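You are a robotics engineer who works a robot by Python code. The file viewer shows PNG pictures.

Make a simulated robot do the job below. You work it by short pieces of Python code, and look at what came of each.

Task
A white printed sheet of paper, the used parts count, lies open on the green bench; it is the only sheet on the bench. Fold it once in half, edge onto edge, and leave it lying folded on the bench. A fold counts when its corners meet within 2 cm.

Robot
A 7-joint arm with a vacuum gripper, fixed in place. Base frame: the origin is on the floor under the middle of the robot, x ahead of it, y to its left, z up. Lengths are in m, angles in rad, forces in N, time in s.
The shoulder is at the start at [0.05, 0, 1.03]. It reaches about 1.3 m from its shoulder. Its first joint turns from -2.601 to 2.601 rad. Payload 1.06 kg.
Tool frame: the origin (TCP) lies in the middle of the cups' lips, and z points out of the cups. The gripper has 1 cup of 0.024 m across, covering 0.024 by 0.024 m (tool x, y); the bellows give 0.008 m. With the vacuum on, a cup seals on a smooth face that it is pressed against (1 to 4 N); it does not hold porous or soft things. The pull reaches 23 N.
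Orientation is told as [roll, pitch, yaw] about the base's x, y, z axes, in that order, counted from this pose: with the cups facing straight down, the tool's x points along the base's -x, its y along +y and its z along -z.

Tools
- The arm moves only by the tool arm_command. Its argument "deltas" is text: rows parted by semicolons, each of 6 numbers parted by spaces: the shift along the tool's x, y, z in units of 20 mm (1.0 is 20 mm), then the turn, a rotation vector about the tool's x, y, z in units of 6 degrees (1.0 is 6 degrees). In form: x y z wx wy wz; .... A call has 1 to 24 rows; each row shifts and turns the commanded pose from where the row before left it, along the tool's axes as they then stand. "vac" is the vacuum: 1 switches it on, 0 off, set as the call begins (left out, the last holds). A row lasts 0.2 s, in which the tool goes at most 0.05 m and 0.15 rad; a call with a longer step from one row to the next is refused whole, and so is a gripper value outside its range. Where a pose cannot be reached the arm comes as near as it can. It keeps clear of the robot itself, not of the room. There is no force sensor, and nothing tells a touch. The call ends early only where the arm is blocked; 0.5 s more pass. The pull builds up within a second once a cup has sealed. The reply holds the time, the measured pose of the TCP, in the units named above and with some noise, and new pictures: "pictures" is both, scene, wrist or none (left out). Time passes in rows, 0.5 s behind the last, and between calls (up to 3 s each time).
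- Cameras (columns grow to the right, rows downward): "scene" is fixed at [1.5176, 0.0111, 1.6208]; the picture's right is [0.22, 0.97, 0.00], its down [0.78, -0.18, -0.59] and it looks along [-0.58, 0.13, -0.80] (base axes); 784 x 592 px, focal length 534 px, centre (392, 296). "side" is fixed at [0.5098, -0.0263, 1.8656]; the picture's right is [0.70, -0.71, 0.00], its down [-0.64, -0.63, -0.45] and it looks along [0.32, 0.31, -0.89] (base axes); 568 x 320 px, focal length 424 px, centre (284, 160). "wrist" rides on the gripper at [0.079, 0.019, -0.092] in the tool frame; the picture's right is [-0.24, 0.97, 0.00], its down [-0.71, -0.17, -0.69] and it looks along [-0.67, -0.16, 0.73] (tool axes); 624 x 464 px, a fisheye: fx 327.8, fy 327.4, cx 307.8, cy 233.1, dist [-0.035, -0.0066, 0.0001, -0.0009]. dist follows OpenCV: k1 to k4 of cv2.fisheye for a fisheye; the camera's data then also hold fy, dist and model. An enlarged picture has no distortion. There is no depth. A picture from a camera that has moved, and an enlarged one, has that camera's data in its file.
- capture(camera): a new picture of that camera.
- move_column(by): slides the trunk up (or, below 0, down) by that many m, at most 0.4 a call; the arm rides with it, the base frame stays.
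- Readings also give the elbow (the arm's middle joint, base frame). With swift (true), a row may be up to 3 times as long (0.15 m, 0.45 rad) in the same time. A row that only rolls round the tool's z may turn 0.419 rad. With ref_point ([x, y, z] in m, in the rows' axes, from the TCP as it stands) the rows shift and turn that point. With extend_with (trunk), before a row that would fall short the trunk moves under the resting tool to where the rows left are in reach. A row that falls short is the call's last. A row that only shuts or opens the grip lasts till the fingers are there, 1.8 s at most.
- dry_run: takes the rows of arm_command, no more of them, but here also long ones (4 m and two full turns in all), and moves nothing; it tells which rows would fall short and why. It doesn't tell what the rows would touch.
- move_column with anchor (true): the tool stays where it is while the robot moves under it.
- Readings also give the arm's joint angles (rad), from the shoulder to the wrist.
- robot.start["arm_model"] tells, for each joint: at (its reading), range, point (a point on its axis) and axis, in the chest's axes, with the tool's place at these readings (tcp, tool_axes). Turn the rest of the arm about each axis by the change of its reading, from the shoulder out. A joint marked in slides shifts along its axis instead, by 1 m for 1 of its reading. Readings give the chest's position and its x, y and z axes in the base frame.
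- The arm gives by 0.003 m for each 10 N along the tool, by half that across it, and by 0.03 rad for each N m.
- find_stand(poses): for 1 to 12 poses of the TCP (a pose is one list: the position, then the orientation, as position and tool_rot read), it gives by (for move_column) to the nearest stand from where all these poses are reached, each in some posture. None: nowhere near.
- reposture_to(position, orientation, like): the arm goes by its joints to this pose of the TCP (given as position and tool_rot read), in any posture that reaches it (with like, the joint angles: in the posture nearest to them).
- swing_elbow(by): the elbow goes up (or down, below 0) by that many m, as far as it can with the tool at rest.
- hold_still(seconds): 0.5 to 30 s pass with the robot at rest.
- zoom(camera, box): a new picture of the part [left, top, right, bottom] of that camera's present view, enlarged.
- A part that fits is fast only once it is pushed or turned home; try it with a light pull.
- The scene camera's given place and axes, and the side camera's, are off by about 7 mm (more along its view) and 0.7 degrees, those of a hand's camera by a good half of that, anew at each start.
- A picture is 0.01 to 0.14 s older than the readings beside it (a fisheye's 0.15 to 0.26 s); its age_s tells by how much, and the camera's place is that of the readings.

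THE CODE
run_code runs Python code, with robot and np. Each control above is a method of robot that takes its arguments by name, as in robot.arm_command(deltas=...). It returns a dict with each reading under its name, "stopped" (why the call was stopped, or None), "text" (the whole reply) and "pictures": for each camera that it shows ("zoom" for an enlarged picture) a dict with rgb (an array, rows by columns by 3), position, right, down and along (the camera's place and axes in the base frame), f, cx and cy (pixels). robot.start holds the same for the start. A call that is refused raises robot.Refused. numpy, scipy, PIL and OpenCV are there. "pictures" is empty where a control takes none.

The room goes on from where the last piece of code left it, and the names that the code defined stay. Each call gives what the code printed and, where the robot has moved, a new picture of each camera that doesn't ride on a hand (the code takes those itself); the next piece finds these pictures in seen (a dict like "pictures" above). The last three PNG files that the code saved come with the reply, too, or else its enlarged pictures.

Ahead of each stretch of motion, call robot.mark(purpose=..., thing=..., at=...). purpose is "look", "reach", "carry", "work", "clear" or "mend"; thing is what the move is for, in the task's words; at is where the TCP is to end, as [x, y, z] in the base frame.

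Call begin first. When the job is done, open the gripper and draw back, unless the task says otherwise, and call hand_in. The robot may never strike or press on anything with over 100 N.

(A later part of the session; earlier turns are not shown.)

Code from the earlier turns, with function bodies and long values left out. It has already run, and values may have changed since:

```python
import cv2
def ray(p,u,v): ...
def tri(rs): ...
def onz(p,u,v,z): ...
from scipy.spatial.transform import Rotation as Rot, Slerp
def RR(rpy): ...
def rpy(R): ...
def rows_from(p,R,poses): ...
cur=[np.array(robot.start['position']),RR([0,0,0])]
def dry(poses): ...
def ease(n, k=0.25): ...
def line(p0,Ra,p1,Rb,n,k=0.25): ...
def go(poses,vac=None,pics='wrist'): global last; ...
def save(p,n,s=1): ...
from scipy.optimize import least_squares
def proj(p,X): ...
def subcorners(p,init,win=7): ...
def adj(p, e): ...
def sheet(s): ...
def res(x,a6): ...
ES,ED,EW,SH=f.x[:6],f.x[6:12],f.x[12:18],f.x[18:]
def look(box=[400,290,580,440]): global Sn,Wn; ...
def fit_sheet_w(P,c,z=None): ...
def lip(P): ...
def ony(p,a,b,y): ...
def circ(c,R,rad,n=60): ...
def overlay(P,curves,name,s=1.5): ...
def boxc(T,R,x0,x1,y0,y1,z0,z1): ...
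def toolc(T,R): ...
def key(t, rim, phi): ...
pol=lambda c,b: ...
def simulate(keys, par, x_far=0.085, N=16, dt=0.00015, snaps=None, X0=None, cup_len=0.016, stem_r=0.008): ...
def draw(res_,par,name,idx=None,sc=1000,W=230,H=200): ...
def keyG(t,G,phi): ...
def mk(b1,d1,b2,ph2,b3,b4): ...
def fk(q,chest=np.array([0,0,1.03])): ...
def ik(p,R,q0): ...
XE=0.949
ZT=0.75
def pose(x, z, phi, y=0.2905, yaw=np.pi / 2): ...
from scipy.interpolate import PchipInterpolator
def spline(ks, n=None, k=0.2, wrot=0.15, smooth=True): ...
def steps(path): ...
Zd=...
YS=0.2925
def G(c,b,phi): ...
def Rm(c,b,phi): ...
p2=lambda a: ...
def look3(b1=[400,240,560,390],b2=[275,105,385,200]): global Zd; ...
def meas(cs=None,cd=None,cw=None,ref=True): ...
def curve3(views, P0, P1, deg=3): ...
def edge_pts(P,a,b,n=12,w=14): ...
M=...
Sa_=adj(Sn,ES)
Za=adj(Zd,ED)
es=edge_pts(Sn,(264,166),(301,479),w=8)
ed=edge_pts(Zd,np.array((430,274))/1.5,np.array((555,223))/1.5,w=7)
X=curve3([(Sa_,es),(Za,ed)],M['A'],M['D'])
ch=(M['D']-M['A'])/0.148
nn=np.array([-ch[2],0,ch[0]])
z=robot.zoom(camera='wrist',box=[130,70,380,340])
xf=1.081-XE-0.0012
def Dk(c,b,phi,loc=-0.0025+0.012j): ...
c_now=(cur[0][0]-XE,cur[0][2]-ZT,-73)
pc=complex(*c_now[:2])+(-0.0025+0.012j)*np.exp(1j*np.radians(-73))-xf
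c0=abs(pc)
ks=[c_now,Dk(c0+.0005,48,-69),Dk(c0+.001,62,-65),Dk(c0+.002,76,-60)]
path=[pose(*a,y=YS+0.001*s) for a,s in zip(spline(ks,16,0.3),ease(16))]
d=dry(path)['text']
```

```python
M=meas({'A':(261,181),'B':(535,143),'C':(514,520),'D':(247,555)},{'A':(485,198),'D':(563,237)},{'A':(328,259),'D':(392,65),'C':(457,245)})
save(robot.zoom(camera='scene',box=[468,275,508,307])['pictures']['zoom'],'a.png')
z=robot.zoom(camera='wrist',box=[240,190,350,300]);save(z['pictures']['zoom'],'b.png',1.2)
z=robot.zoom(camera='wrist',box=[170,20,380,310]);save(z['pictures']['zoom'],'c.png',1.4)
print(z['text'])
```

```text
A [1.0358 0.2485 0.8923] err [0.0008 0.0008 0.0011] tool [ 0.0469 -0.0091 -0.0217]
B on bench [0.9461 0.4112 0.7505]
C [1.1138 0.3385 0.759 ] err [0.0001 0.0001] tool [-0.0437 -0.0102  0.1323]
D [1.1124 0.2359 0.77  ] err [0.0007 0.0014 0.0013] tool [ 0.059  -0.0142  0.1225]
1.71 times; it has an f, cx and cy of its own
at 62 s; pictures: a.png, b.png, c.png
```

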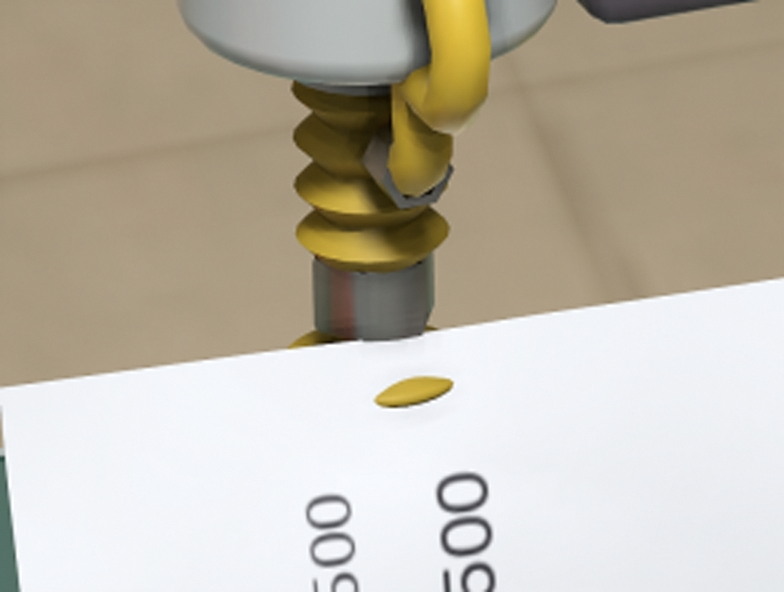

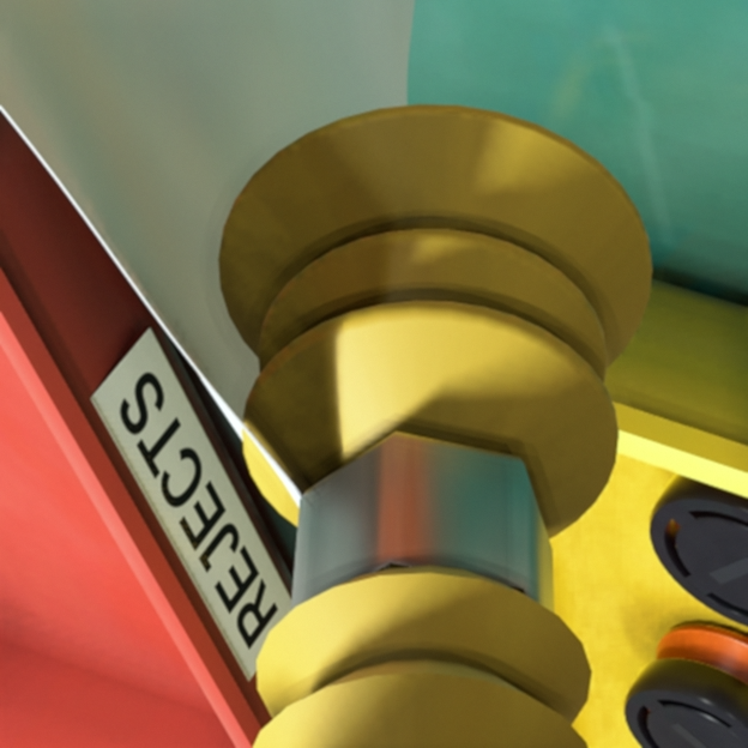

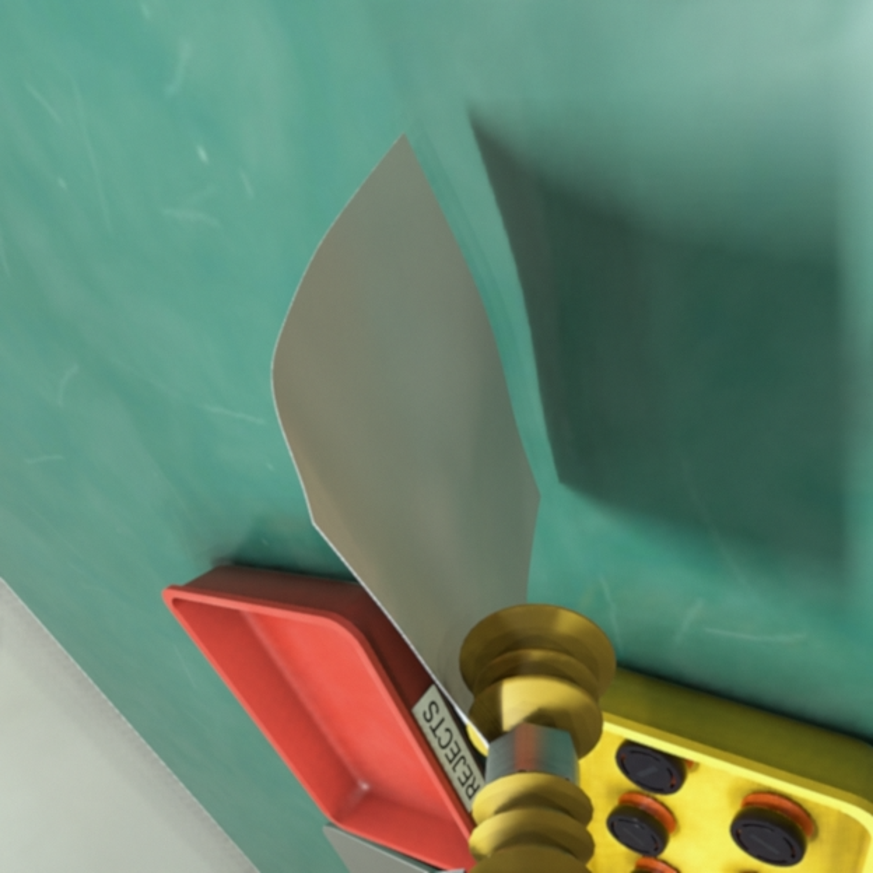

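```python
Sa_=adj(Sn,ES);Za=adj(Zd,ED);Wa=adj(Wn,EW);ZW2=adj(z['pictures']['zoom'],EW)
es=edge_pts(Sn,(261,181),(247,555),w=24)
ew=np.array([(404,134),(365,182),(325,236),(295,292),(273,360),(277,410),(292,462),(313,522)])/1.4
XA=curve3([(Sa_,es),(ZW2,ew)],M['A'],M['D'])
print(XA[::22].round(4));dd=np.diff(XA[::22],axis=0);print(np.degrees(np.arctan2(dd[:,2],dd[:,0])).round(),np.linalg.norm(np.diff(XA,axis=0),axis=1).sum())
o,d=ray(Sa_,535,143);ts=np.linspace(0.7,1,3000);Q=o+ts[:,None]*d
for i in np.where(np.diff(np.sign(np.linalg.norm(Q-M['A'],axis=1)-0.1048)))[0]: print('B',Q[i])
overlay(Sa_,[(XA,(255,0,0))],'a.png',1)
```

```text
[[1.0358 0.2485 0.8923]
 [1.0497 0.2478 0.8821]
 [1.0623 0.2469 0.8719]
 [1.0734 0.2459 0.8611]
 [1.0832 0.2443 0.8482]
 [1.0921 0.2421 0.8327]
 [1.1    0.2398 0.8155]
 [1.1061 0.2378 0.7986]
 [1.11   0.2366 0.7836]
 [1.1123 0.2359 0.7706]]
[-36. -39. -44. -53. -60. -65. -70. -75. -80.] 0.14979358458541714
B [1.0825074  0.31600579 0.95750278]
B [1.03062237 0.35227031 0.87863037]
at 62 s; pictures: a.png
```

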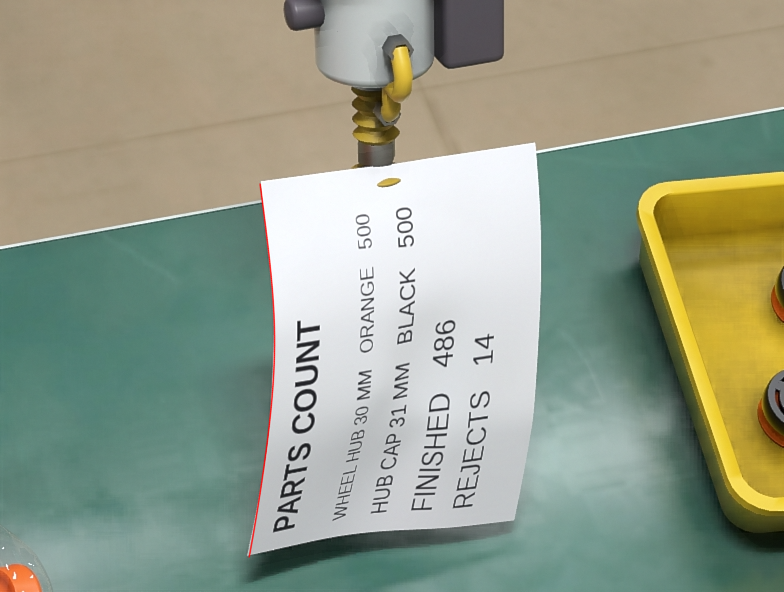

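```python
import inspect
def simulate2(keys,par,X0,set0,N=16,dt=1.5e-4,snaps=None):
    par=np.array(par,float);nb=len(par);keys=np.array(keys,float)
    if keys.ndim==2: keys=np.repeat(keys[None],nb,0)
    L=0.148;l=L/N;rad=0.0008
    X=np.zeros((nb,N+1),complex);X[:]=X0
    V=np.zeros_like(X);m=np.ones(N+1);m[[0,-1]]=0.6
    mg=np.ones(N+1);mg[[0,-1]]=0.5
    kb=(9.81*par[:,3]**3/l/l)[:,None];ka=1.2e7;kc=2.5e6;cc=500.;th0=np.zeros((nb,N-1))+set0;thy=(par[:,4]*l)[:,None]
    mub=par[:,0:1]
    BX=[[(-.005,0,-.012,.012,1),(-.056,-.0175,-.007,.007,2),(-.10,-.055,-.019,.019,2),(-.02,-.004,-q[5],q[5],2)] for q in par]
    bc=np.array([[(b[0]+b[1])/2+1j*(b[2]+b[3])/2 for b in bx] for bx in BX])[:,None];bh=np.array([[(b[1]-b[0])/2+1j*(b[3]-b[2])/2 for b in bx] for bx in BX])[:,None]
    bmu=np.stack([par[:,b[4]] for b in BX[0]],-1)[:,None,:]
    cor=np.array([[.012j,-.012j,-.005+.012j,-.0175+.007j] for q in par]);cmu=np.stack([par[:,1],par[:,1],par[:,1],par[:,2],par[:,0]],-1)
    sb=np.zeros((nb,N+1));sn=np.zeros((nb,N+1,4));sc=np.zeros((nb,5))
    T=keys[0,-1,0];ns=int(T/dt);ts=np.arange(ns+1)*dt
    P=np.array([np.interp(ts,k[:,0],k[:,1])+1j*np.interp(ts,k[:,0],k[:,2]) for k in keys]).T[...,None].copy()
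    E=np.array([np.exp(1j*np.radians(np.interp(ts,k[:,0],k[:,3]))) for k in keys]).T[...,None].copy()
    snaps=keys[0,:,0] if snaps is None else snaps
    si={min(int(t/dt),ns-1) for t in snaps};out=[];ib=np.arange(nb)[:,None];z1_=np.zeros((nb,1))
    def fr(s,vt,fn,mu):
        s=s+vt*dt;ft=-kc*s-cc*0.5*vt;lim=mu*fn;f2=np.minimum(np.maximum(ft,-lim),lim);return np.minimum(np.maximum(s,-lim/kc),lim/kc),f2
    for i in range(ns):
        d=X[:,1:]-X[:,:-1];dl=np.abs(d);e=d/dl;dv=(V[:,1:]-V[:,:-1])*e.conj()
        th=np.angle(e[:,1:]*e[:,:-1].conj());th0=np.minimum(np.maximum(th0,th-thy),th+thy)
        om=dv.imag/dl;M=kb*(th-th0+1.5e-4*(om[:,1:]-om[:,:-1]))
        Q=np.zeros((nb,N));Q[:,1:]-=M;Q[:,:-1]+=M
        f=(-(ka*(dl-l)+600*dv.real)+1j*Q/dl)*e
        F=-9.81j*mg-8*V*m;F[:,1:]+=f;F[:,:-1]-=f
        pen=(rad-X.imag);on=(pen>0)&(X.real>0)&(pen<0.004)
        fn=np.maximum(0,kc*pen-cc*V.imag)*on;sb,ft=fr(sb,V.real,fn,mub);F+=ft+1j*fn
        p,Ei=P[i],E[i];vp=(P[i+1]-p)/dt;vE=(E[i+1]-Ei)/dt
        Y=(X-p)*Ei.conj();Vr=(V-vp-vE*Y)*Ei.conj()
        q=Y[...,None]-bc;ax=np.abs(q.real)-bh.real;ay=np.abs(q.imag)-bh.imag
        pen=rad-np.maximum(ax,ay);on=(pen>0)&(np.minimum(ax,ay)<0)&(bh.imag>0)
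        n=np.where(ax>ay,np.sign(q.real),1j*np.sign(q.imag));w=Vr[...,None]*n.conj()
        fn=np.maximum(0,kc*pen-cc*w.real)*on;sn,ft=fr(sn,w.imag,fn,bmu);F+=((fn+1j*ft)*n).sum(-1)*Ei
        Cw=np.hstack([p+Ei*cor,z1_]);Cv=np.hstack([vp+vE*cor,z1_])
        j=np.abs((X[:,None,1:]-0.5*d[:,None])-Cw[...,None]).argmin(-1)
        xj=X[ib,j];dj=d[ib,j];t=np.minimum(np.maximum(((Cw-xj)/dj).real,0),1);D_=xj+t*dj-Cw
        ds=np.abs(D_)+1e-12;pen=rad-ds;n=D_/ds
        w=(V[ib,j]*(1-t)+V[ib,j+1]*t-Cv)*n.conj()
        fn=np.maximum(0,kc*pen-cc*w.real)*(pen>0);sc,ft=fr(sc,w.imag,fn,cmu);G=(fn+1j*ft)*n
        np.add.at(F,(ib+0*j,j),G*(1-t));np.add.at(F,(ib+0*j,j+1),G*t)
        V=V+dt*F/m;X=X+dt*V
        if i in si: out.append((ts[i],X.copy(),p[:,0],Ei[:,0],th0.copy()))
    return out,BX
p0=complex(1.0388-XE,0.8687-ZT);E0=np.exp(1j*np.radians(-60))
a_=p0+E0*(-.0166+.0045j);b_=p0+E0*(-.0054+.0128j)
X0=a_+(b_-a_)/abs(b_-a_)*np.arange(17)*.148/16
set0=np.zeros(15);set0[4:13]=-np.radians(22)/9
keys=[(0,p0.real,p0.imag,-60),(.5,p0.real,p0.imag,-60),(1.1,.05,.132,-90),(1.4,.052,.11,-90),(1.7,.058,.08,-90),(2.0,.064,.04,-90),(2.3,.066,.003,-90),(2.7,.03,.004,-90),(2.9,.03,.004,-90)]
par=[(.3,.9,.35,.08,1e3,0),(.3,.9,.35,.08,1e3,.003),(.3,.9,.35,.08,40,0),(.3,.9,.35,.08,15,0),(.25,.9,.25,.07,15,.003),(.25,.6,.25,.085,8,0)]
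R_=simulate2(keys,par,X0,set0,snaps=[.5,1.1,1.4,1.7,2.0,2.3,2.55,2.9])
draw(R_,par,'a.png');print(R_[0][0][1][:,-1]+XE+ZT*1j,R_[0][1][1][:,-1]+XE+ZT*1j)
```

```text
[1.15447418+0.75077576j 1.15447418+0.75077576j 1.15447418+0.75077576j
 1.15447418+0.75077576j 1.15608214+0.75079012j 1.16419027+0.75078599j] [1.15447283+0.75077208j 1.15447283+0.75077208j 1.15447283+0.75077208j
 1.15447283+0.75077208j 1.15608215+0.75078992j 1.16417699+0.75078753j]
at 62 s; pictures: a.png
```

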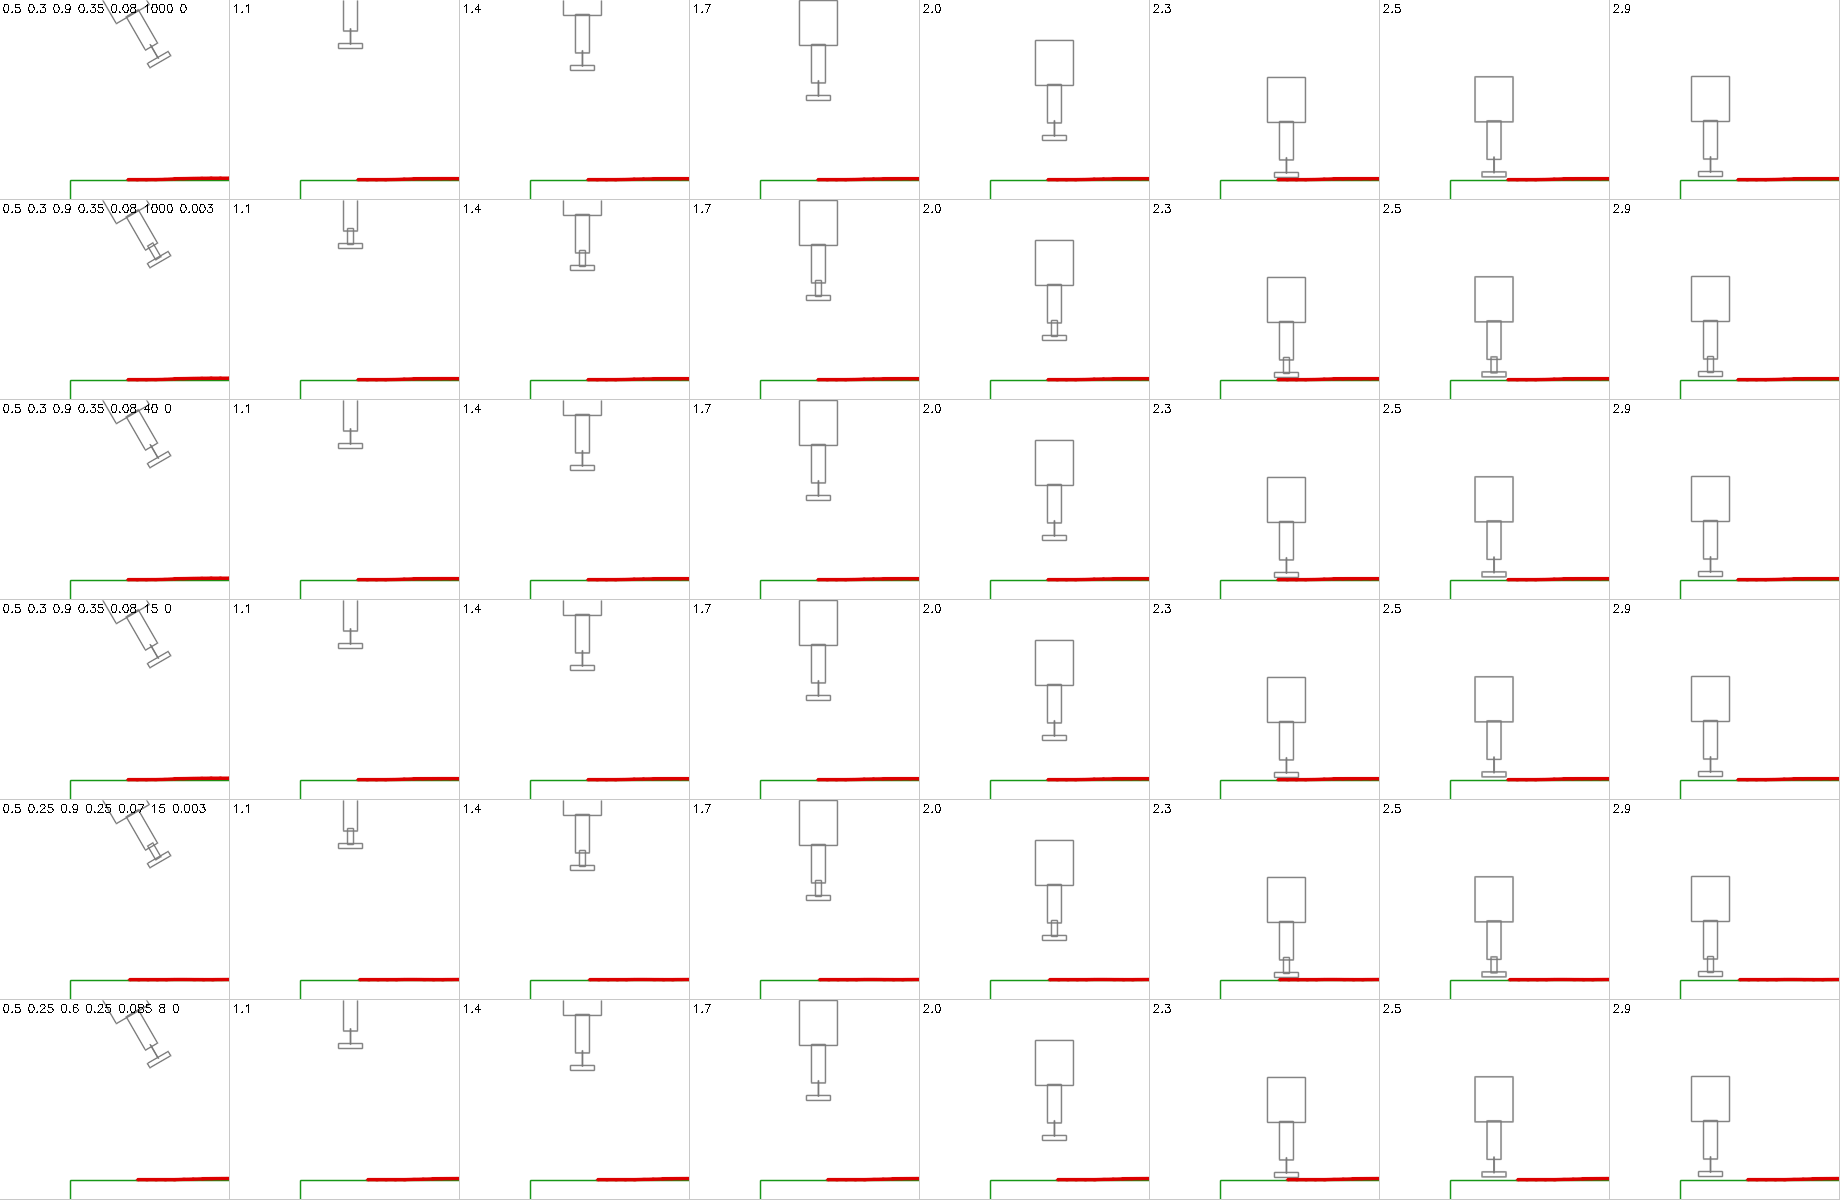

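```python
def simulate3(keys,par,X0,set0,N=16,dt=1.2e-4,snaps=None,t_free=99):
    par=np.array(par,float);nb=len(par);keys=np.array(keys,float)
    if keys.ndim==2: keys=np.repeat(keys[None],nb,0)
    L=0.148;l=L/N;rad=0.0008
    X=np.zeros((nb,N+1),complex);X[:]=X0
    V=np.zeros_like(X);m=np.ones(N+1);m[[0,-1]]=0.6
    mg=np.ones(N+1);mg[[0,-1]]=0.5
    kb=(9.81*par[:,3]**3/l/l)[:,None];ka=1.2e7;kc=2.5e6;cc=500.;th0=np.zeros((nb,N-1))+set0*par[:,5:6];thy=(par[:,4]*l)[:,None]
    mub=par[:,0:1]
    BX=[[(-.005,0,-.012,.012,1),(-.056,-.0175,-.007,.007,2),(-.10,-.055,-.019,.019,2)] for q in par]
    cor=np.array([[.012j,-.012j,-.005+.012j] for q in par]);cmu=np.stack([par[:,1]]*3,-1)
    sb=np.zeros((nb,N+1));sc=np.zeros((nb,3));pin=-.018+.0055j
    T=keys[0,-1,0];ns=int(T/dt);ts=np.arange(ns+1)*dt
    P=np.array([np.interp(ts,k[:,0],k[:,1])+1j*np.interp(ts,k[:,0],k[:,2]) for k in keys]).T[...,None].copy()
    E=np.array([np.exp(1j*np.radians(np.interp(ts,k[:,0],k[:,3]))) for k in keys]).T[...,None].copy()
    snaps=keys[0,:,0] if snaps is None else snaps
    si={min(int(t/dt),ns-1) for t in snaps};out=[];ib=np.arange(nb)[:,None]
    def fr(s,vt,fn,mu):
        s=s+vt*dt;ft=-kc*s-cc*0.5*vt;lim=mu*fn;f2=np.minimum(np.maximum(ft,-lim),lim);return np.minimum(np.maximum(s,-lim/kc),lim/kc),f2
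    for i in range(ns):
        d=X[:,1:]-X[:,:-1];dl=np.abs(d);e=d/dl;dv=(V[:,1:]-V[:,:-1])*e.conj()
        th=np.angle(e[:,1:]*e[:,:-1].conj())
        if ts[i]>0.3: th0=np.minimum(np.maximum(th0,th-thy),th+thy)
        om=dv.imag/dl;M=kb*(th-th0+1.5e-4*(om[:,1:]-om[:,:-1]))
        Q=np.zeros((nb,N));Q[:,1:]-=M;Q[:,:-1]+=M
        f=(-(ka*(dl-l)+600*dv.real)+1j*Q/dl)*e
        F=-9.81j*mg-(20 if ts[i]<.5 else 8)*V*m;F[:,1:]+=f;F[:,:-1]-=f
        pen=(rad-X.imag);on=(pen>0)&(X.real>0)&(pen<0.004)
        fn=np.maximum(0,kc*pen-cc*V.imag)*on;sb,ft=fr(sb,V.real,fn,mub);F+=ft+1j*fn
        p,Ei=P[i],E[i];vp=(P[i+1]-p)/dt;vE=(E[i+1]-Ei)/dt
        if ts[i]<t_free:
            F[:,:1]+=kc*(p+Ei*pin-X[:,:1])+cc*(vp+vE*pin-V[:,:1])
            Cw=p+Ei*cor;Cv=vp+vE*cor
            j=np.abs((X[:,None,1:]-0.5*d[:,None])-Cw[...,None]).argmin(-1)
            xj=X[ib,j];dj=d[ib,j];t=np.minimum(np.maximum(((Cw-xj)/dj).real,0),1);D_=xj+t*dj-Cw
            ds=np.abs(D_)+1e-12;pen=rad-ds;n=D_/ds
            w=(V[ib,j]*(1-t)+V[ib,j+1]*t-Cv)*n.conj()
            fn=np.maximum(0,kc*pen-cc*w.real)*(pen>0);sc,ft=fr(sc,w.imag,fn,cmu);G=(fn+1j*ft)*n
            np.add.at(F,(ib+0*j,j),G*(1-t));np.add.at(F,(ib+0*j,j+1),G*t)
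        V=V+dt*F/m;X=X+dt*V
        if i in si: out.append((ts[i],X.copy(),p[:,0],Ei[:,0],th0.copy()))
    return out,BX
a_=p0+E0*(-.018+.0055j);b_=p0+E0*(-.0054+.0128j)
X0=a_+(b_-a_)/abs(b_-a_)*np.arange(17)*.148/16
set0=np.zeros(15);set0[4:14]=-np.radians(1)/10
keys=[(0,p0.real,p0.imag,-60),(.7,p0.real,p0.imag,-60),(1.4,.055,.133,-95),(1.8,.055,.133,-95),(2.1,.057,.11,-95),(2.4,.066,.08,-92),(2.7,.072,.04,-90),(3.0,.074,.003,-90),(3.5,.074,.003,-90)]
par=[(.3,.9,.35,.08,1e3,15),(.3,.9,.35,.09,1e3,25),(.3,.9,.35,.09,40,25),(.3,.9,.35,.09,15,25),(.22,.9,.25,.10,15,35),(.22,.6,.25,.10,8,35)]
R_=simulate3(keys,par,X0,set0,snaps=[.7,1.8,2.1,2.4,2.7,3.0,3.5],t_free=3.01)
draw(R_,par,'a.png');print((R_[0][0][1][:,-1]+XE+ZT*1j).round(3),(R_[0][1][1][:,-1]+XE+ZT*1j).round(3))
```

```text
[1.116+0.768j 1.117+0.77j  1.117+0.77j  1.117+0.77j  1.115+0.77j
 1.115+0.77j ] [1.041+0.757j 1.035+0.757j 1.035+0.757j 1.035+0.757j 1.029+0.758j
 1.029+0.758j]
at 62 s; pictures: a.png
```

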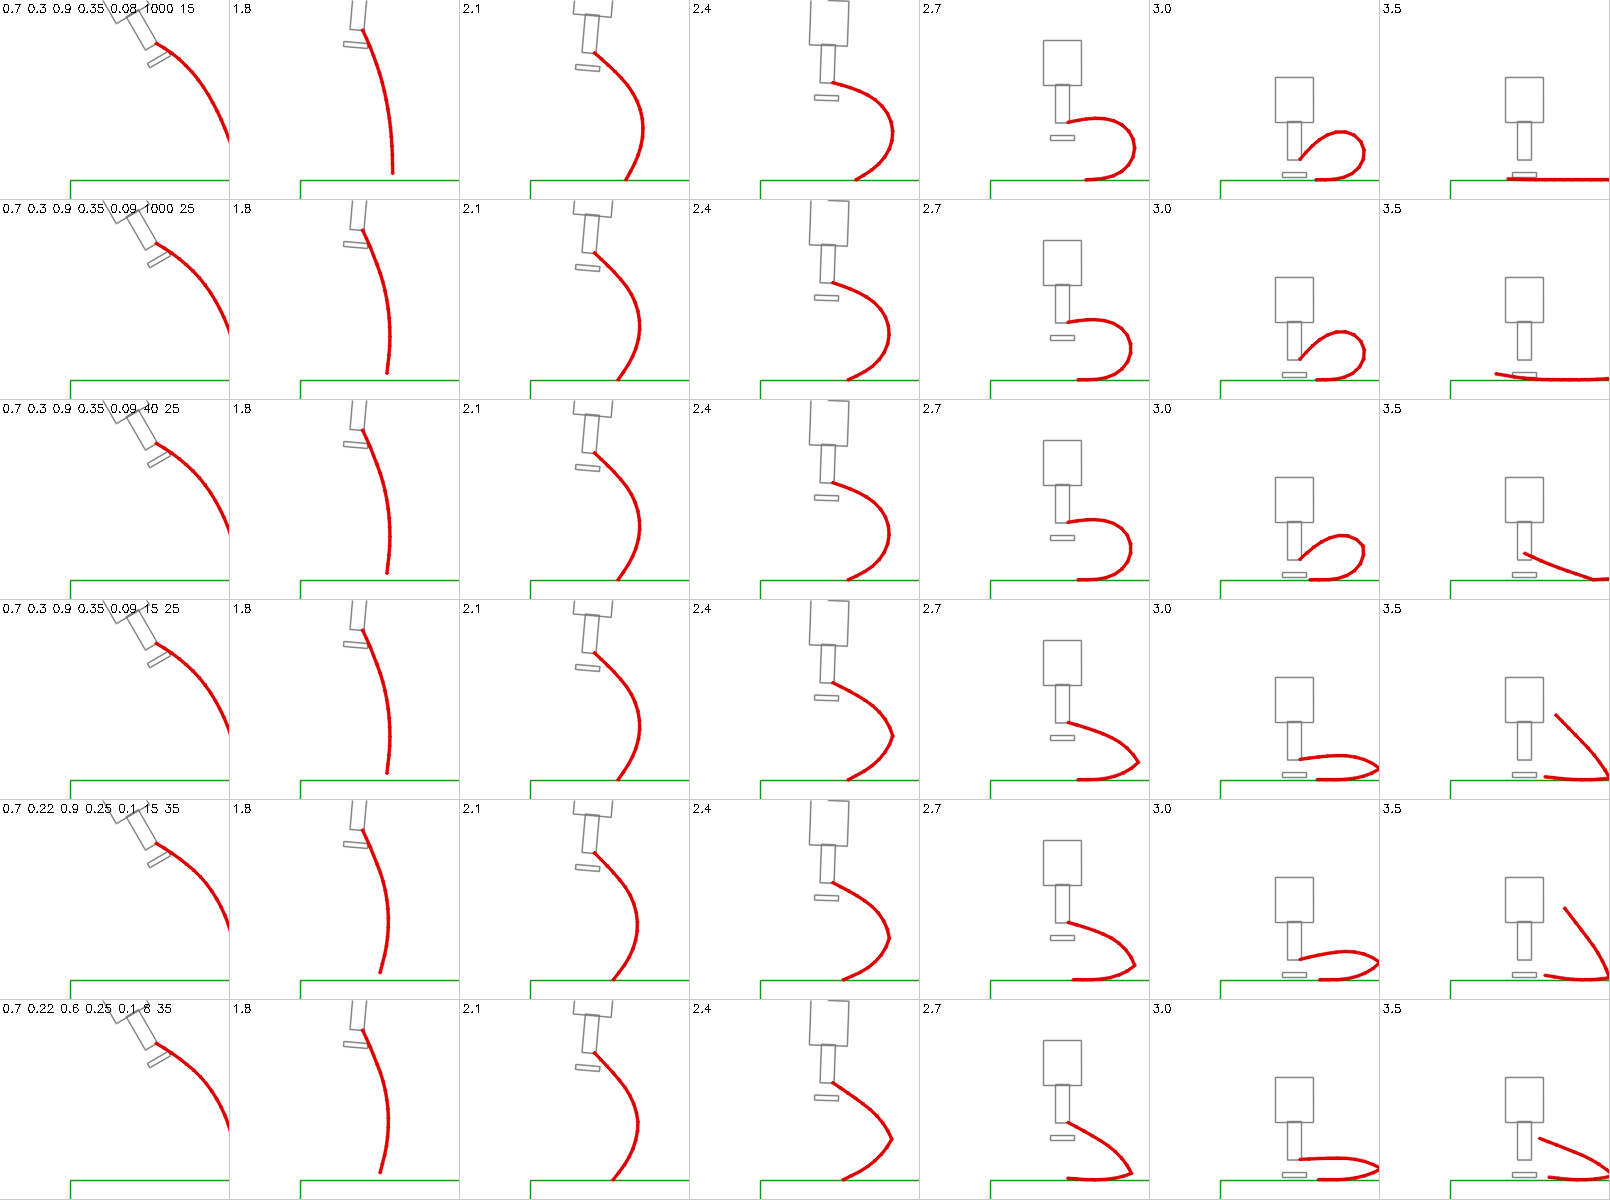

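```python
YS=0.2935
c_now=(cur[0][0]-XE,cur[0][2]-ZT,-60)
ks=[c_now,(.058,.134,-77),(.022,.141,-95)]
path=[pose(*a,y=YS) for a in spline(ks,16,0.4)]
print(steps(path));d=dry(path)['text'];print(d)
if 'every row' in d:
    robot.mark(purpose='carry',thing='sheet of paper',at=list(path[-1][0]))
    r=go(path);print(r['stopped']);look3([410,235,560,360],[285,105,385,195])
```

```text
[0.008 0.064]
every row is in reach
clock: 65.9
position: [0.9727, 0.2936, 0.8906]
tool_rot: [0.088, 0.002, 1.57]
joint angles: [-0.304, 1.625, 0.253, 0.253, 0.026, -1.71, -1.265]
elbow: [0.8963, 0.2683, 1.077]
joints allow a turn about the tool's z of: [4.189, -1.745]
trunk travel left (down, up): [-0.525, 0.185]
chest position: [0.0007, 0.0007, 1.03]
chest axes: [[1.0, 0.0, -0.0001], [0.0, 1.0, -0.0001], [0.0001, 0.0001, 1.0]]
cmd [0.971  0.2935 0.891 ] [0.087 0.    1.571]
None
at 66 s; pictures: scene, side, w.png, s.png, d.png
```

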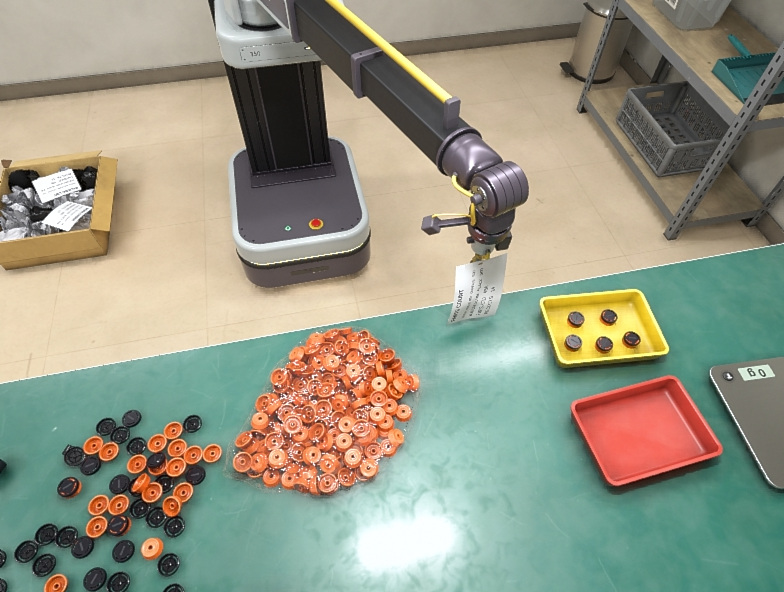

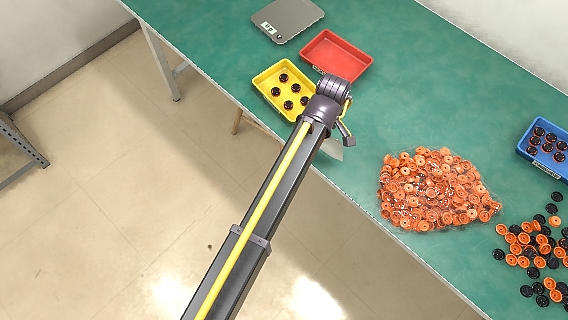

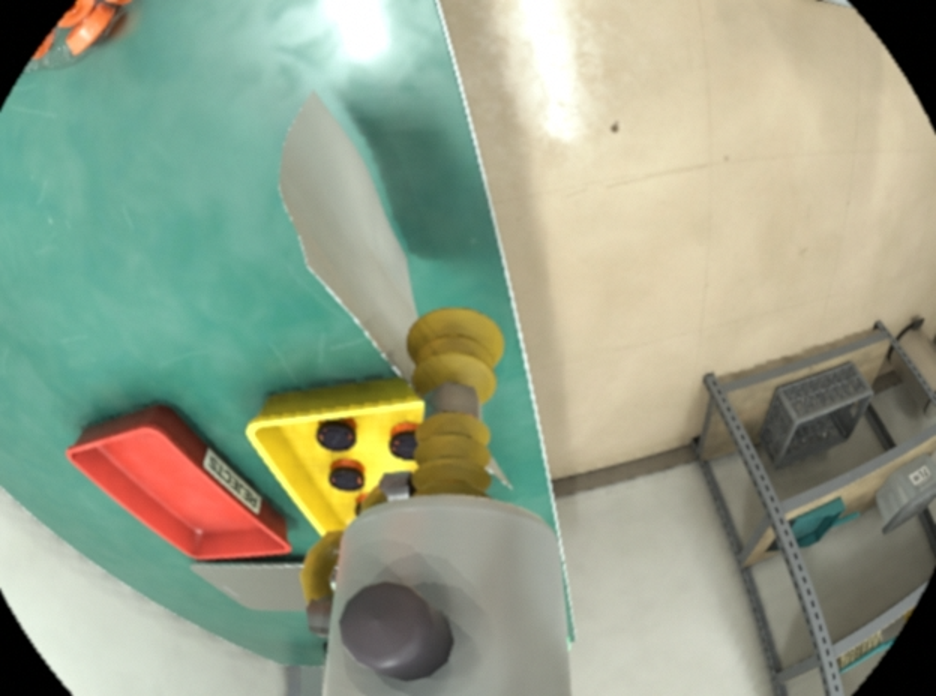

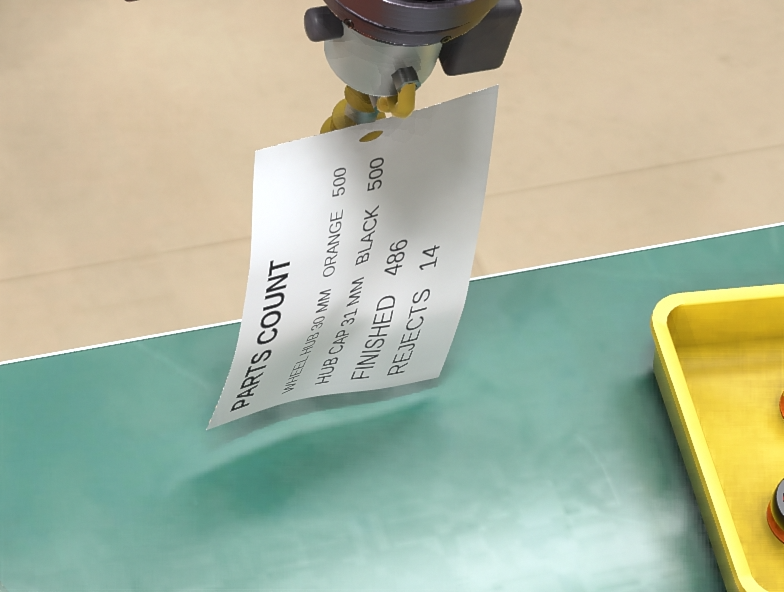

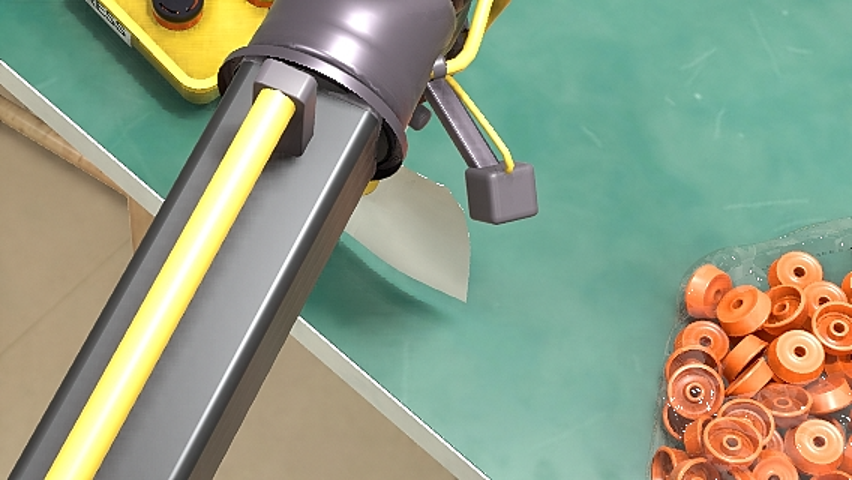

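```python
M=meas({'A':(255,151),'B':(498,85),'C':(438,377),'D':(206,430)},{'A':(444,186),'D':(466,302)},{'A':(308,267),'D':(314,91),'B':(513,490)})
Sa_=adj(Sn,ES)
o,d=ray(Sa_,438,377);ts=np.linspace(0.7,1.3,6000);Q=o+ts[:,None]*d
for i in np.where(np.diff(np.sign(np.linalg.norm(Q-M['D'],axis=1)-0.104)))[0]: print('C',Q[i])
print(np.linalg.norm(M['A']-M['B']),np.linalg.norm(M['A']-M['D']))
```

```text
A [0.9866 0.2495 0.9129] err [0.001  0.0024 0.0021] tool [ 0.0441 -0.012  -0.0234]
B [0.9676 0.3495 0.9022] err [0.0001 0.0001] tool [-0.0558  0.0062 -0.0112]
C on bench [0.9952 0.3429 0.7505]
D [1.0113 0.2372 0.7694] err [0.0006 0.0004 0.0008] tool [ 0.0561 -0.0492  0.1174]
C [1.04580434 0.31056452 0.83459848]
C [0.9995402  0.33984651 0.75767953]
0.10230996236898093 0.1461437657213948
at 66 s; pictures: none, as the robot has not moved
```

```python
def spl4(ks,n,k=0.25):
    ks=np.array(ks,float);d=np.sqrt((np.diff(ks[:,:3],axis=0)**2).sum(1)+(0.15*np.radians(np.diff(ks[:,3:],axis=0))**2).sum(1)*0.15)
    s=np.r_[0,np.cumsum(d)];return PchipInterpolator(s,ks)(ease(n,k)*s[-1])
def P4(a):
    # x,y,z (base), phi, extra turn about the vertical (deg)
    R=Rot.from_rotvec([0,0,np.radians(a[4])]).as_matrix()@Rot.from_rotvec([0,-np.radians(a[3]+90),0]).as_matrix()@RR([0,0,np.pi/2])
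    return np.array(a[:3],float),R
st=[*cur[0],-95,0]
def do(ks,n,purpose='work',k=0.25,thing='sheet of paper',tail=0):
    global st
    pts=spl4([st]+ks,n,k);path=[P4(a) for a in pts];path+=[path[-1]]*tail
    d=dry(path)['text'];print(steps(path),d)
    if 'every row' not in d: return None
    robot.mark(purpose=purpose,thing=thing,at=[float(a) for a in path[-1][0]])
    r=go(path);st=list(ks[-1]);print(r['stopped']);return r
r=do([(.971,.2935,.883,-95,0),(.973,.286,.875,-95,0),(.980,.2835,.855,-94,0),(.990,.2835,.825,-92,0)],16)
look3([410,250,560,375],[285,105,385,195])
```

```text
[0.007 0.007] every row is in reach
clock: 69.3
position: [0.9911, 0.2825, 0.8261]
tool_rot: [0.041, 0.005, 1.57]
joint angles: [-0.29, 1.56, 0.255, 0.255, 0.009, -1.6, -1.279]
elbow: [0.9025, 0.2534, 1.0191]
joints allow a turn about the tool's z of: [4.189, -1.571]
trunk travel left (down, up): [-0.525, 0.185]
chest position: [0.0006, 0.0007, 1.03]
chest axes: [[1.0, 0.0, 0.0], [0.0, 1.0, -0.0001], [0.0, 0.0001, 1.0]]
cmd [0.99   0.2835 0.825 ] [0.035 0.    1.571]
None
at 69 s; pictures: scene, side, w.png, s.png, d.png
```

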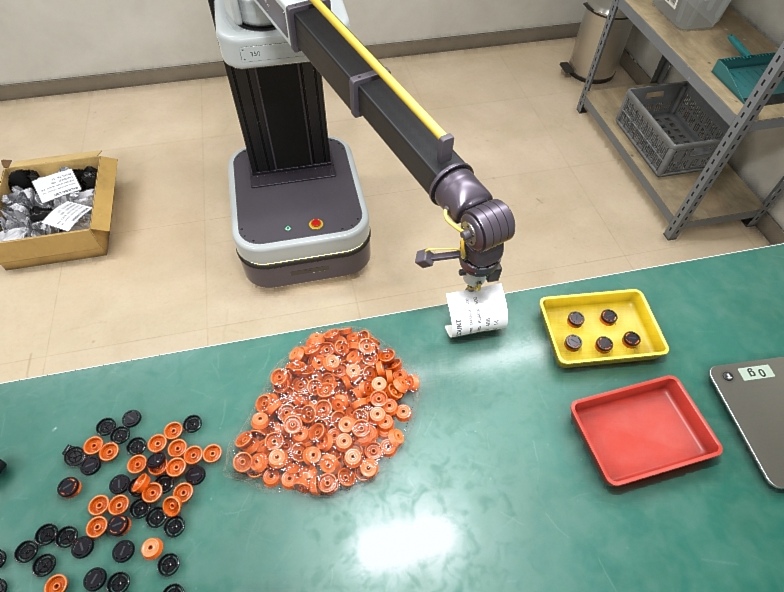

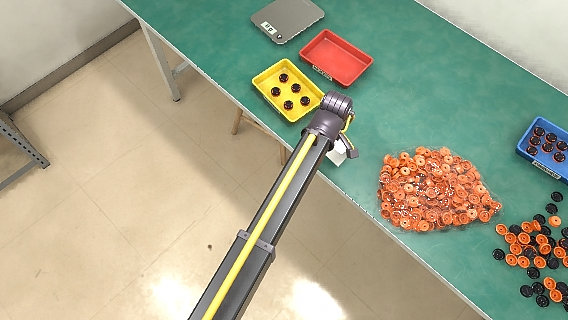

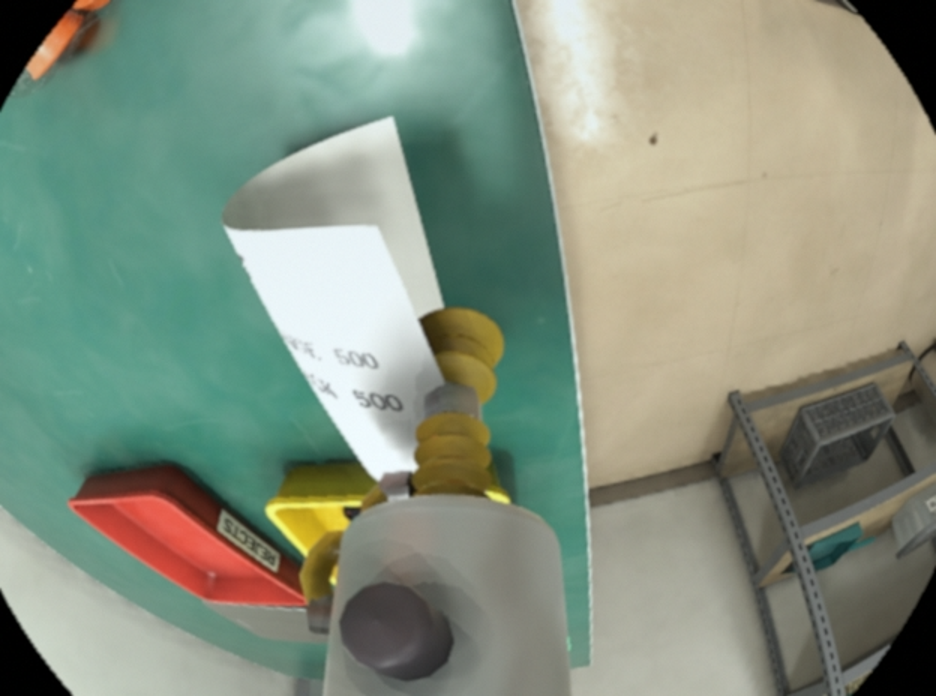

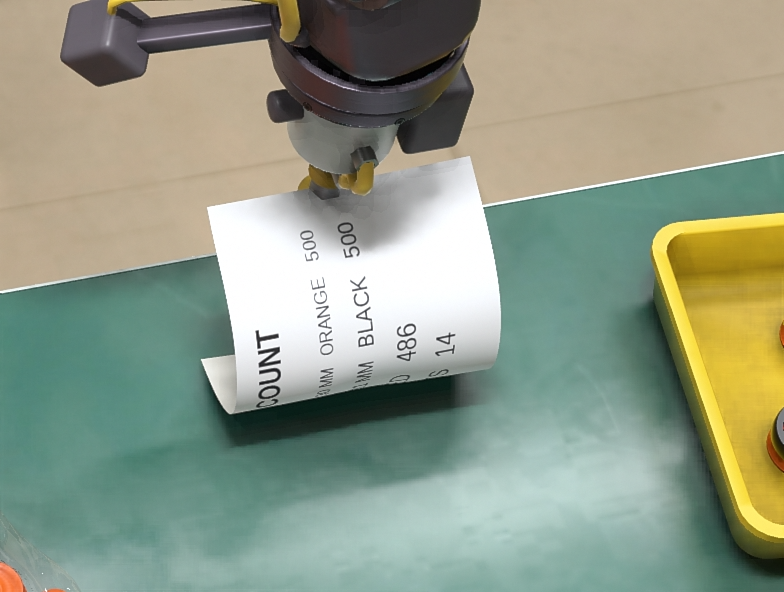

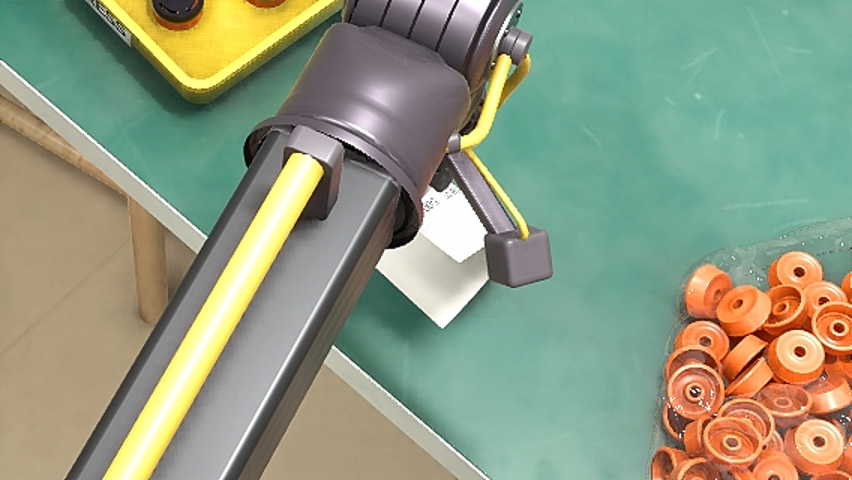

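```python
M=meas({'A':(208,207),'B':(470,156),'D':(201,359)},{'A':(459,262),'D':(442,328)},{'A':(377,225),'D':(393,116)})
Sa_=adj(Sn,ES);Wa=adj(Wn,EW);Za=adj(Zd,ED)
def atdist(P,px,X,L):
    o,d=ray(P,*px);ts=np.linspace(0.02,1.4,14000);Q=o+ts[:,None]*d
    return [Q[i].round(4) for i in np.where(np.diff(np.sign(np.linalg.norm(Q-X,axis=1)-L)))[0]]
print('B',atdist(Sa_,(470,156),M['A'],0.1048))
print('bottom edge',onz(Wa,444/1.5,307/1.5,0.7505),onz(Wa,420/1.5,220/1.5,0.7505),onz(Za,376/1.5,267/1.5,0.7505))
z=robot.zoom(camera='wrist',box=[130,60,370,340]);save(z['pictures']['zoom'],'c.png',1.4)
```

```text
A [0.9912 0.2359 0.8453] err [0.0003 0.0006 0.0006] tool [ 0.0467  0.0006 -0.0189]
B on bench [0.924  0.3815 0.7505]
D [0.9988 0.2403 0.7495] err [0.0004 0.0006 0.0003] tool [ 0.0418 -0.0109  0.0764]
B [array([1.0266, 0.3178, 0.9004]), array([0.9898, 0.3407, 0.8465])]
bottom edge [1.00322681 0.3256082  0.7505    ] [1.00128715 0.28258599 0.7505    ] [1.00107474 0.29163146 0.7505    ]
at 69 s; pictures: c.png
```

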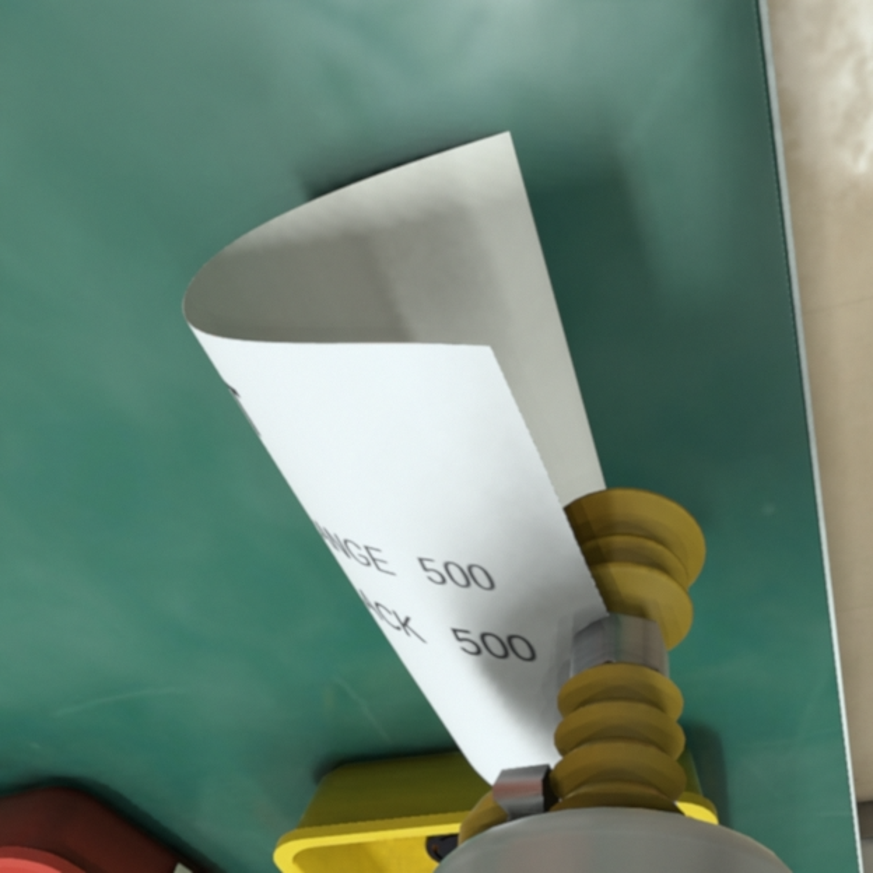

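```python
ZW2=adj(z['pictures']['zoom'],EW)
def snap(P,pts,w=4):
    g=cv2.GaussianBlur(P['rgb'].astype(np.float32),(0,0),0.8);pts=np.array(pts,float);t=np.gradient(pts,axis=0);o=[]
    for p,d in zip(pts,t):
        nn=np.array([-d[1],d[0]])/np.linalg.norm(d);k=np.arange(-w,w,0.2);q=p+np.outer(k,nn)
        v_=cv2.remap(g,(q[:,0]-0.5).astype(np.float32)[None],(q[:,1]-0.5).astype(np.float32)[None],cv2.INTER_LINEAR)[0]
        o.append(q[np.linalg.norm(np.gradient(v_,axis=0),axis=1).argmax()])
    return np.array(o)
ew=snap(ZW2,np.array([(470,346),(420,344),(370,343),(320,343),(270,342),(230,338),(203,331),(188,319),(183,303),(187,285),(200,267),(225,246),(260,223),(300,203),(350,183),(400,165),(450,149),(495,136)])/1.4)
def fitprof(P,pts,A,Dd,n=12,extra=None):
    # chain of n equal links from A to Dd, y linear along it
    l=0.148/n
    def ch(x):
        z_=np.r_[0,np.cumsum(l*np.exp(1j*x))];s=np.linspace(0,1,n+1);t=np.linspace(0,1,300)
        from scipy.interpolate import CubicSpline
        zz=CubicSpline(s,np.c_[z_.real,z_.imag])(t)
        return np.c_[A[0]+zz[:,0],A[1]+(Dd[1]-A[1])*t,A[2]+zz[:,1]]
    def f(x):
        X=ch(x);o=[]
        for P_,pp in [(P,pts)]+(extra or []):
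            q=proj(P_,X)
            for p in pp:
                i=np.clip(np.linalg.norm(q-p,axis=1).argmin(),0,298);e=q[i+1]-q[i];e=e/np.linalg.norm(e);o.append(e[0]*(p-q[i])[1]-e[1]*(p-q[i])[0])
        return np.r_[o,(X[-1]-Dd)*2000,np.diff(x,3)*4]
    return f,ch
f_,ch_=fitprof(ZW2,ew,M['A'],M['D'],extra=[(Sa_,snap(Sn,[(213,230),(222,270),(231,315),(236,360),(237,395),(228,410),(215,388),(206,370)]))])
s=least_squares(f_,np.radians(-85+65*np.cos(np.linspace(0.1,np.pi-.1,12))));print(s.cost,np.degrees(s.x).round(),np.diff(np.degrees(s.x)).round())
X=ch_(s.x);print(X[::25].round(4));overlay(ZW2,[(X,(255,0,0))],'a.png',1.2)
R_=simulate3([(0,p0.real,p0.imag,-60),(.7,p0.real,p0.imag,-60),(1.4,.055,.133,-95),(1.6,.055,.133,-95),(2.3,.066,.078,-92),(2.5,.066,.078,-92)],par,X0,set0,snaps=[2.5])
for x in R_[0][0][1]:
    a=np.degrees(np.unwrap(np.angle(np.diff(x))));a=np.interp((np.arange(12)+.5)/12,(np.arange(16)+.5)/16,a);print(np.diff(a).round())
```

```text
37.97026840841555 [ -30.  -29.  -30.  -38.  -52.  -67.  -85. -109. -132. -146. -156. -164.] [  0.  -1.  -8. -14. -15. -18. -25. -22. -15.  -9.  -8.]
[[0.9912 0.2359 0.8453]
 [1.002  0.2363 0.8391]
 [1.0128 0.2367 0.8331]
 [1.0235 0.237  0.8269]
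 [1.0332 0.2374 0.8192]
 [1.0407 0.2377 0.8094]
 [1.0455 0.2381 0.798 ]
 [1.0465 0.2385 0.7856]
 [1.0423 0.2388 0.774 ]
 [1.0339 0.2392 0.7649]
 [1.0236 0.2396 0.7581]
 [1.0123 0.2399 0.7531]]
[ -3.  -6.  -9. -14. -17. -18. -19. -18. -15. -11.  -6.]
[ -3.  -6.  -9. -15. -17. -18. -18. -17. -15. -11.  -6.]
[ -3.  -6.  -9. -15. -17. -18. -18. -17. -15. -11.  -6.]
[ -2.  -3.  -5. -10. -12. -18. -41. -13. -11.  -9.  -4.]
[ -2.  -3.  -6. -12. -13. -19. -35. -14. -12. -10.  -5.]
[ -1.  -1.  -3.  -8.  -9. -18. -53.  -9.  -9.  -7.  -3.]
at 69 s; pictures: a.png
```

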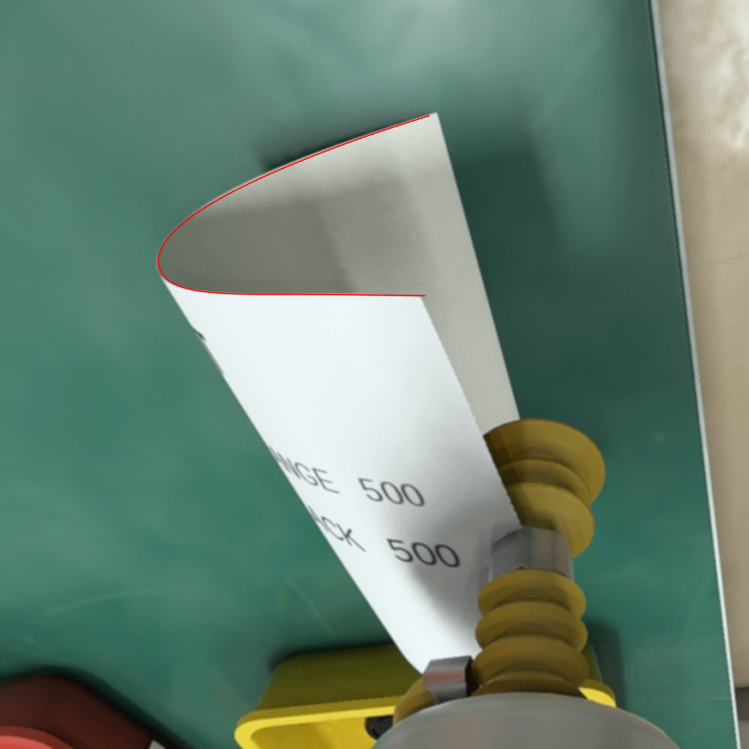

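```python
r=do([(.996,.286,.805,-91,0),(1.0,.2875,.782,-90,0)],10)
look3([420,275,540,365],[285,105,385,195])
z=robot.zoom(camera='wrist',box=[110,70,370,350]);save(z['pictures']['zoom'],'c.png',1.4)
```

```text
[0.006 0.005] every row is in reach
clock: 71.8
position: [1.0014, 0.2866, 0.7844]
tool_rot: [0.004, 0.004, 1.571]
joint angles: [-0.293, 1.517, 0.258, 0.258, 0.0, -1.524, -1.278]
elbow: [0.9061, 0.2597, 0.9805]
joints allow a turn about the tool's z of: [4.189, -1.745]
trunk travel left (down, up): [-0.525, 0.185]
chest position: [0.0006, 0.0007, 1.03]
chest axes: [[1.0, 0.0, 0.0], [0.0, 1.0, -0.0001], [0.0, 0.0001, 1.0]]
cmd [1.     0.2875 0.782 ] [0.    0.    1.571]
None
at 72 s; pictures: scene, side, s.png, d.png, c.png
```

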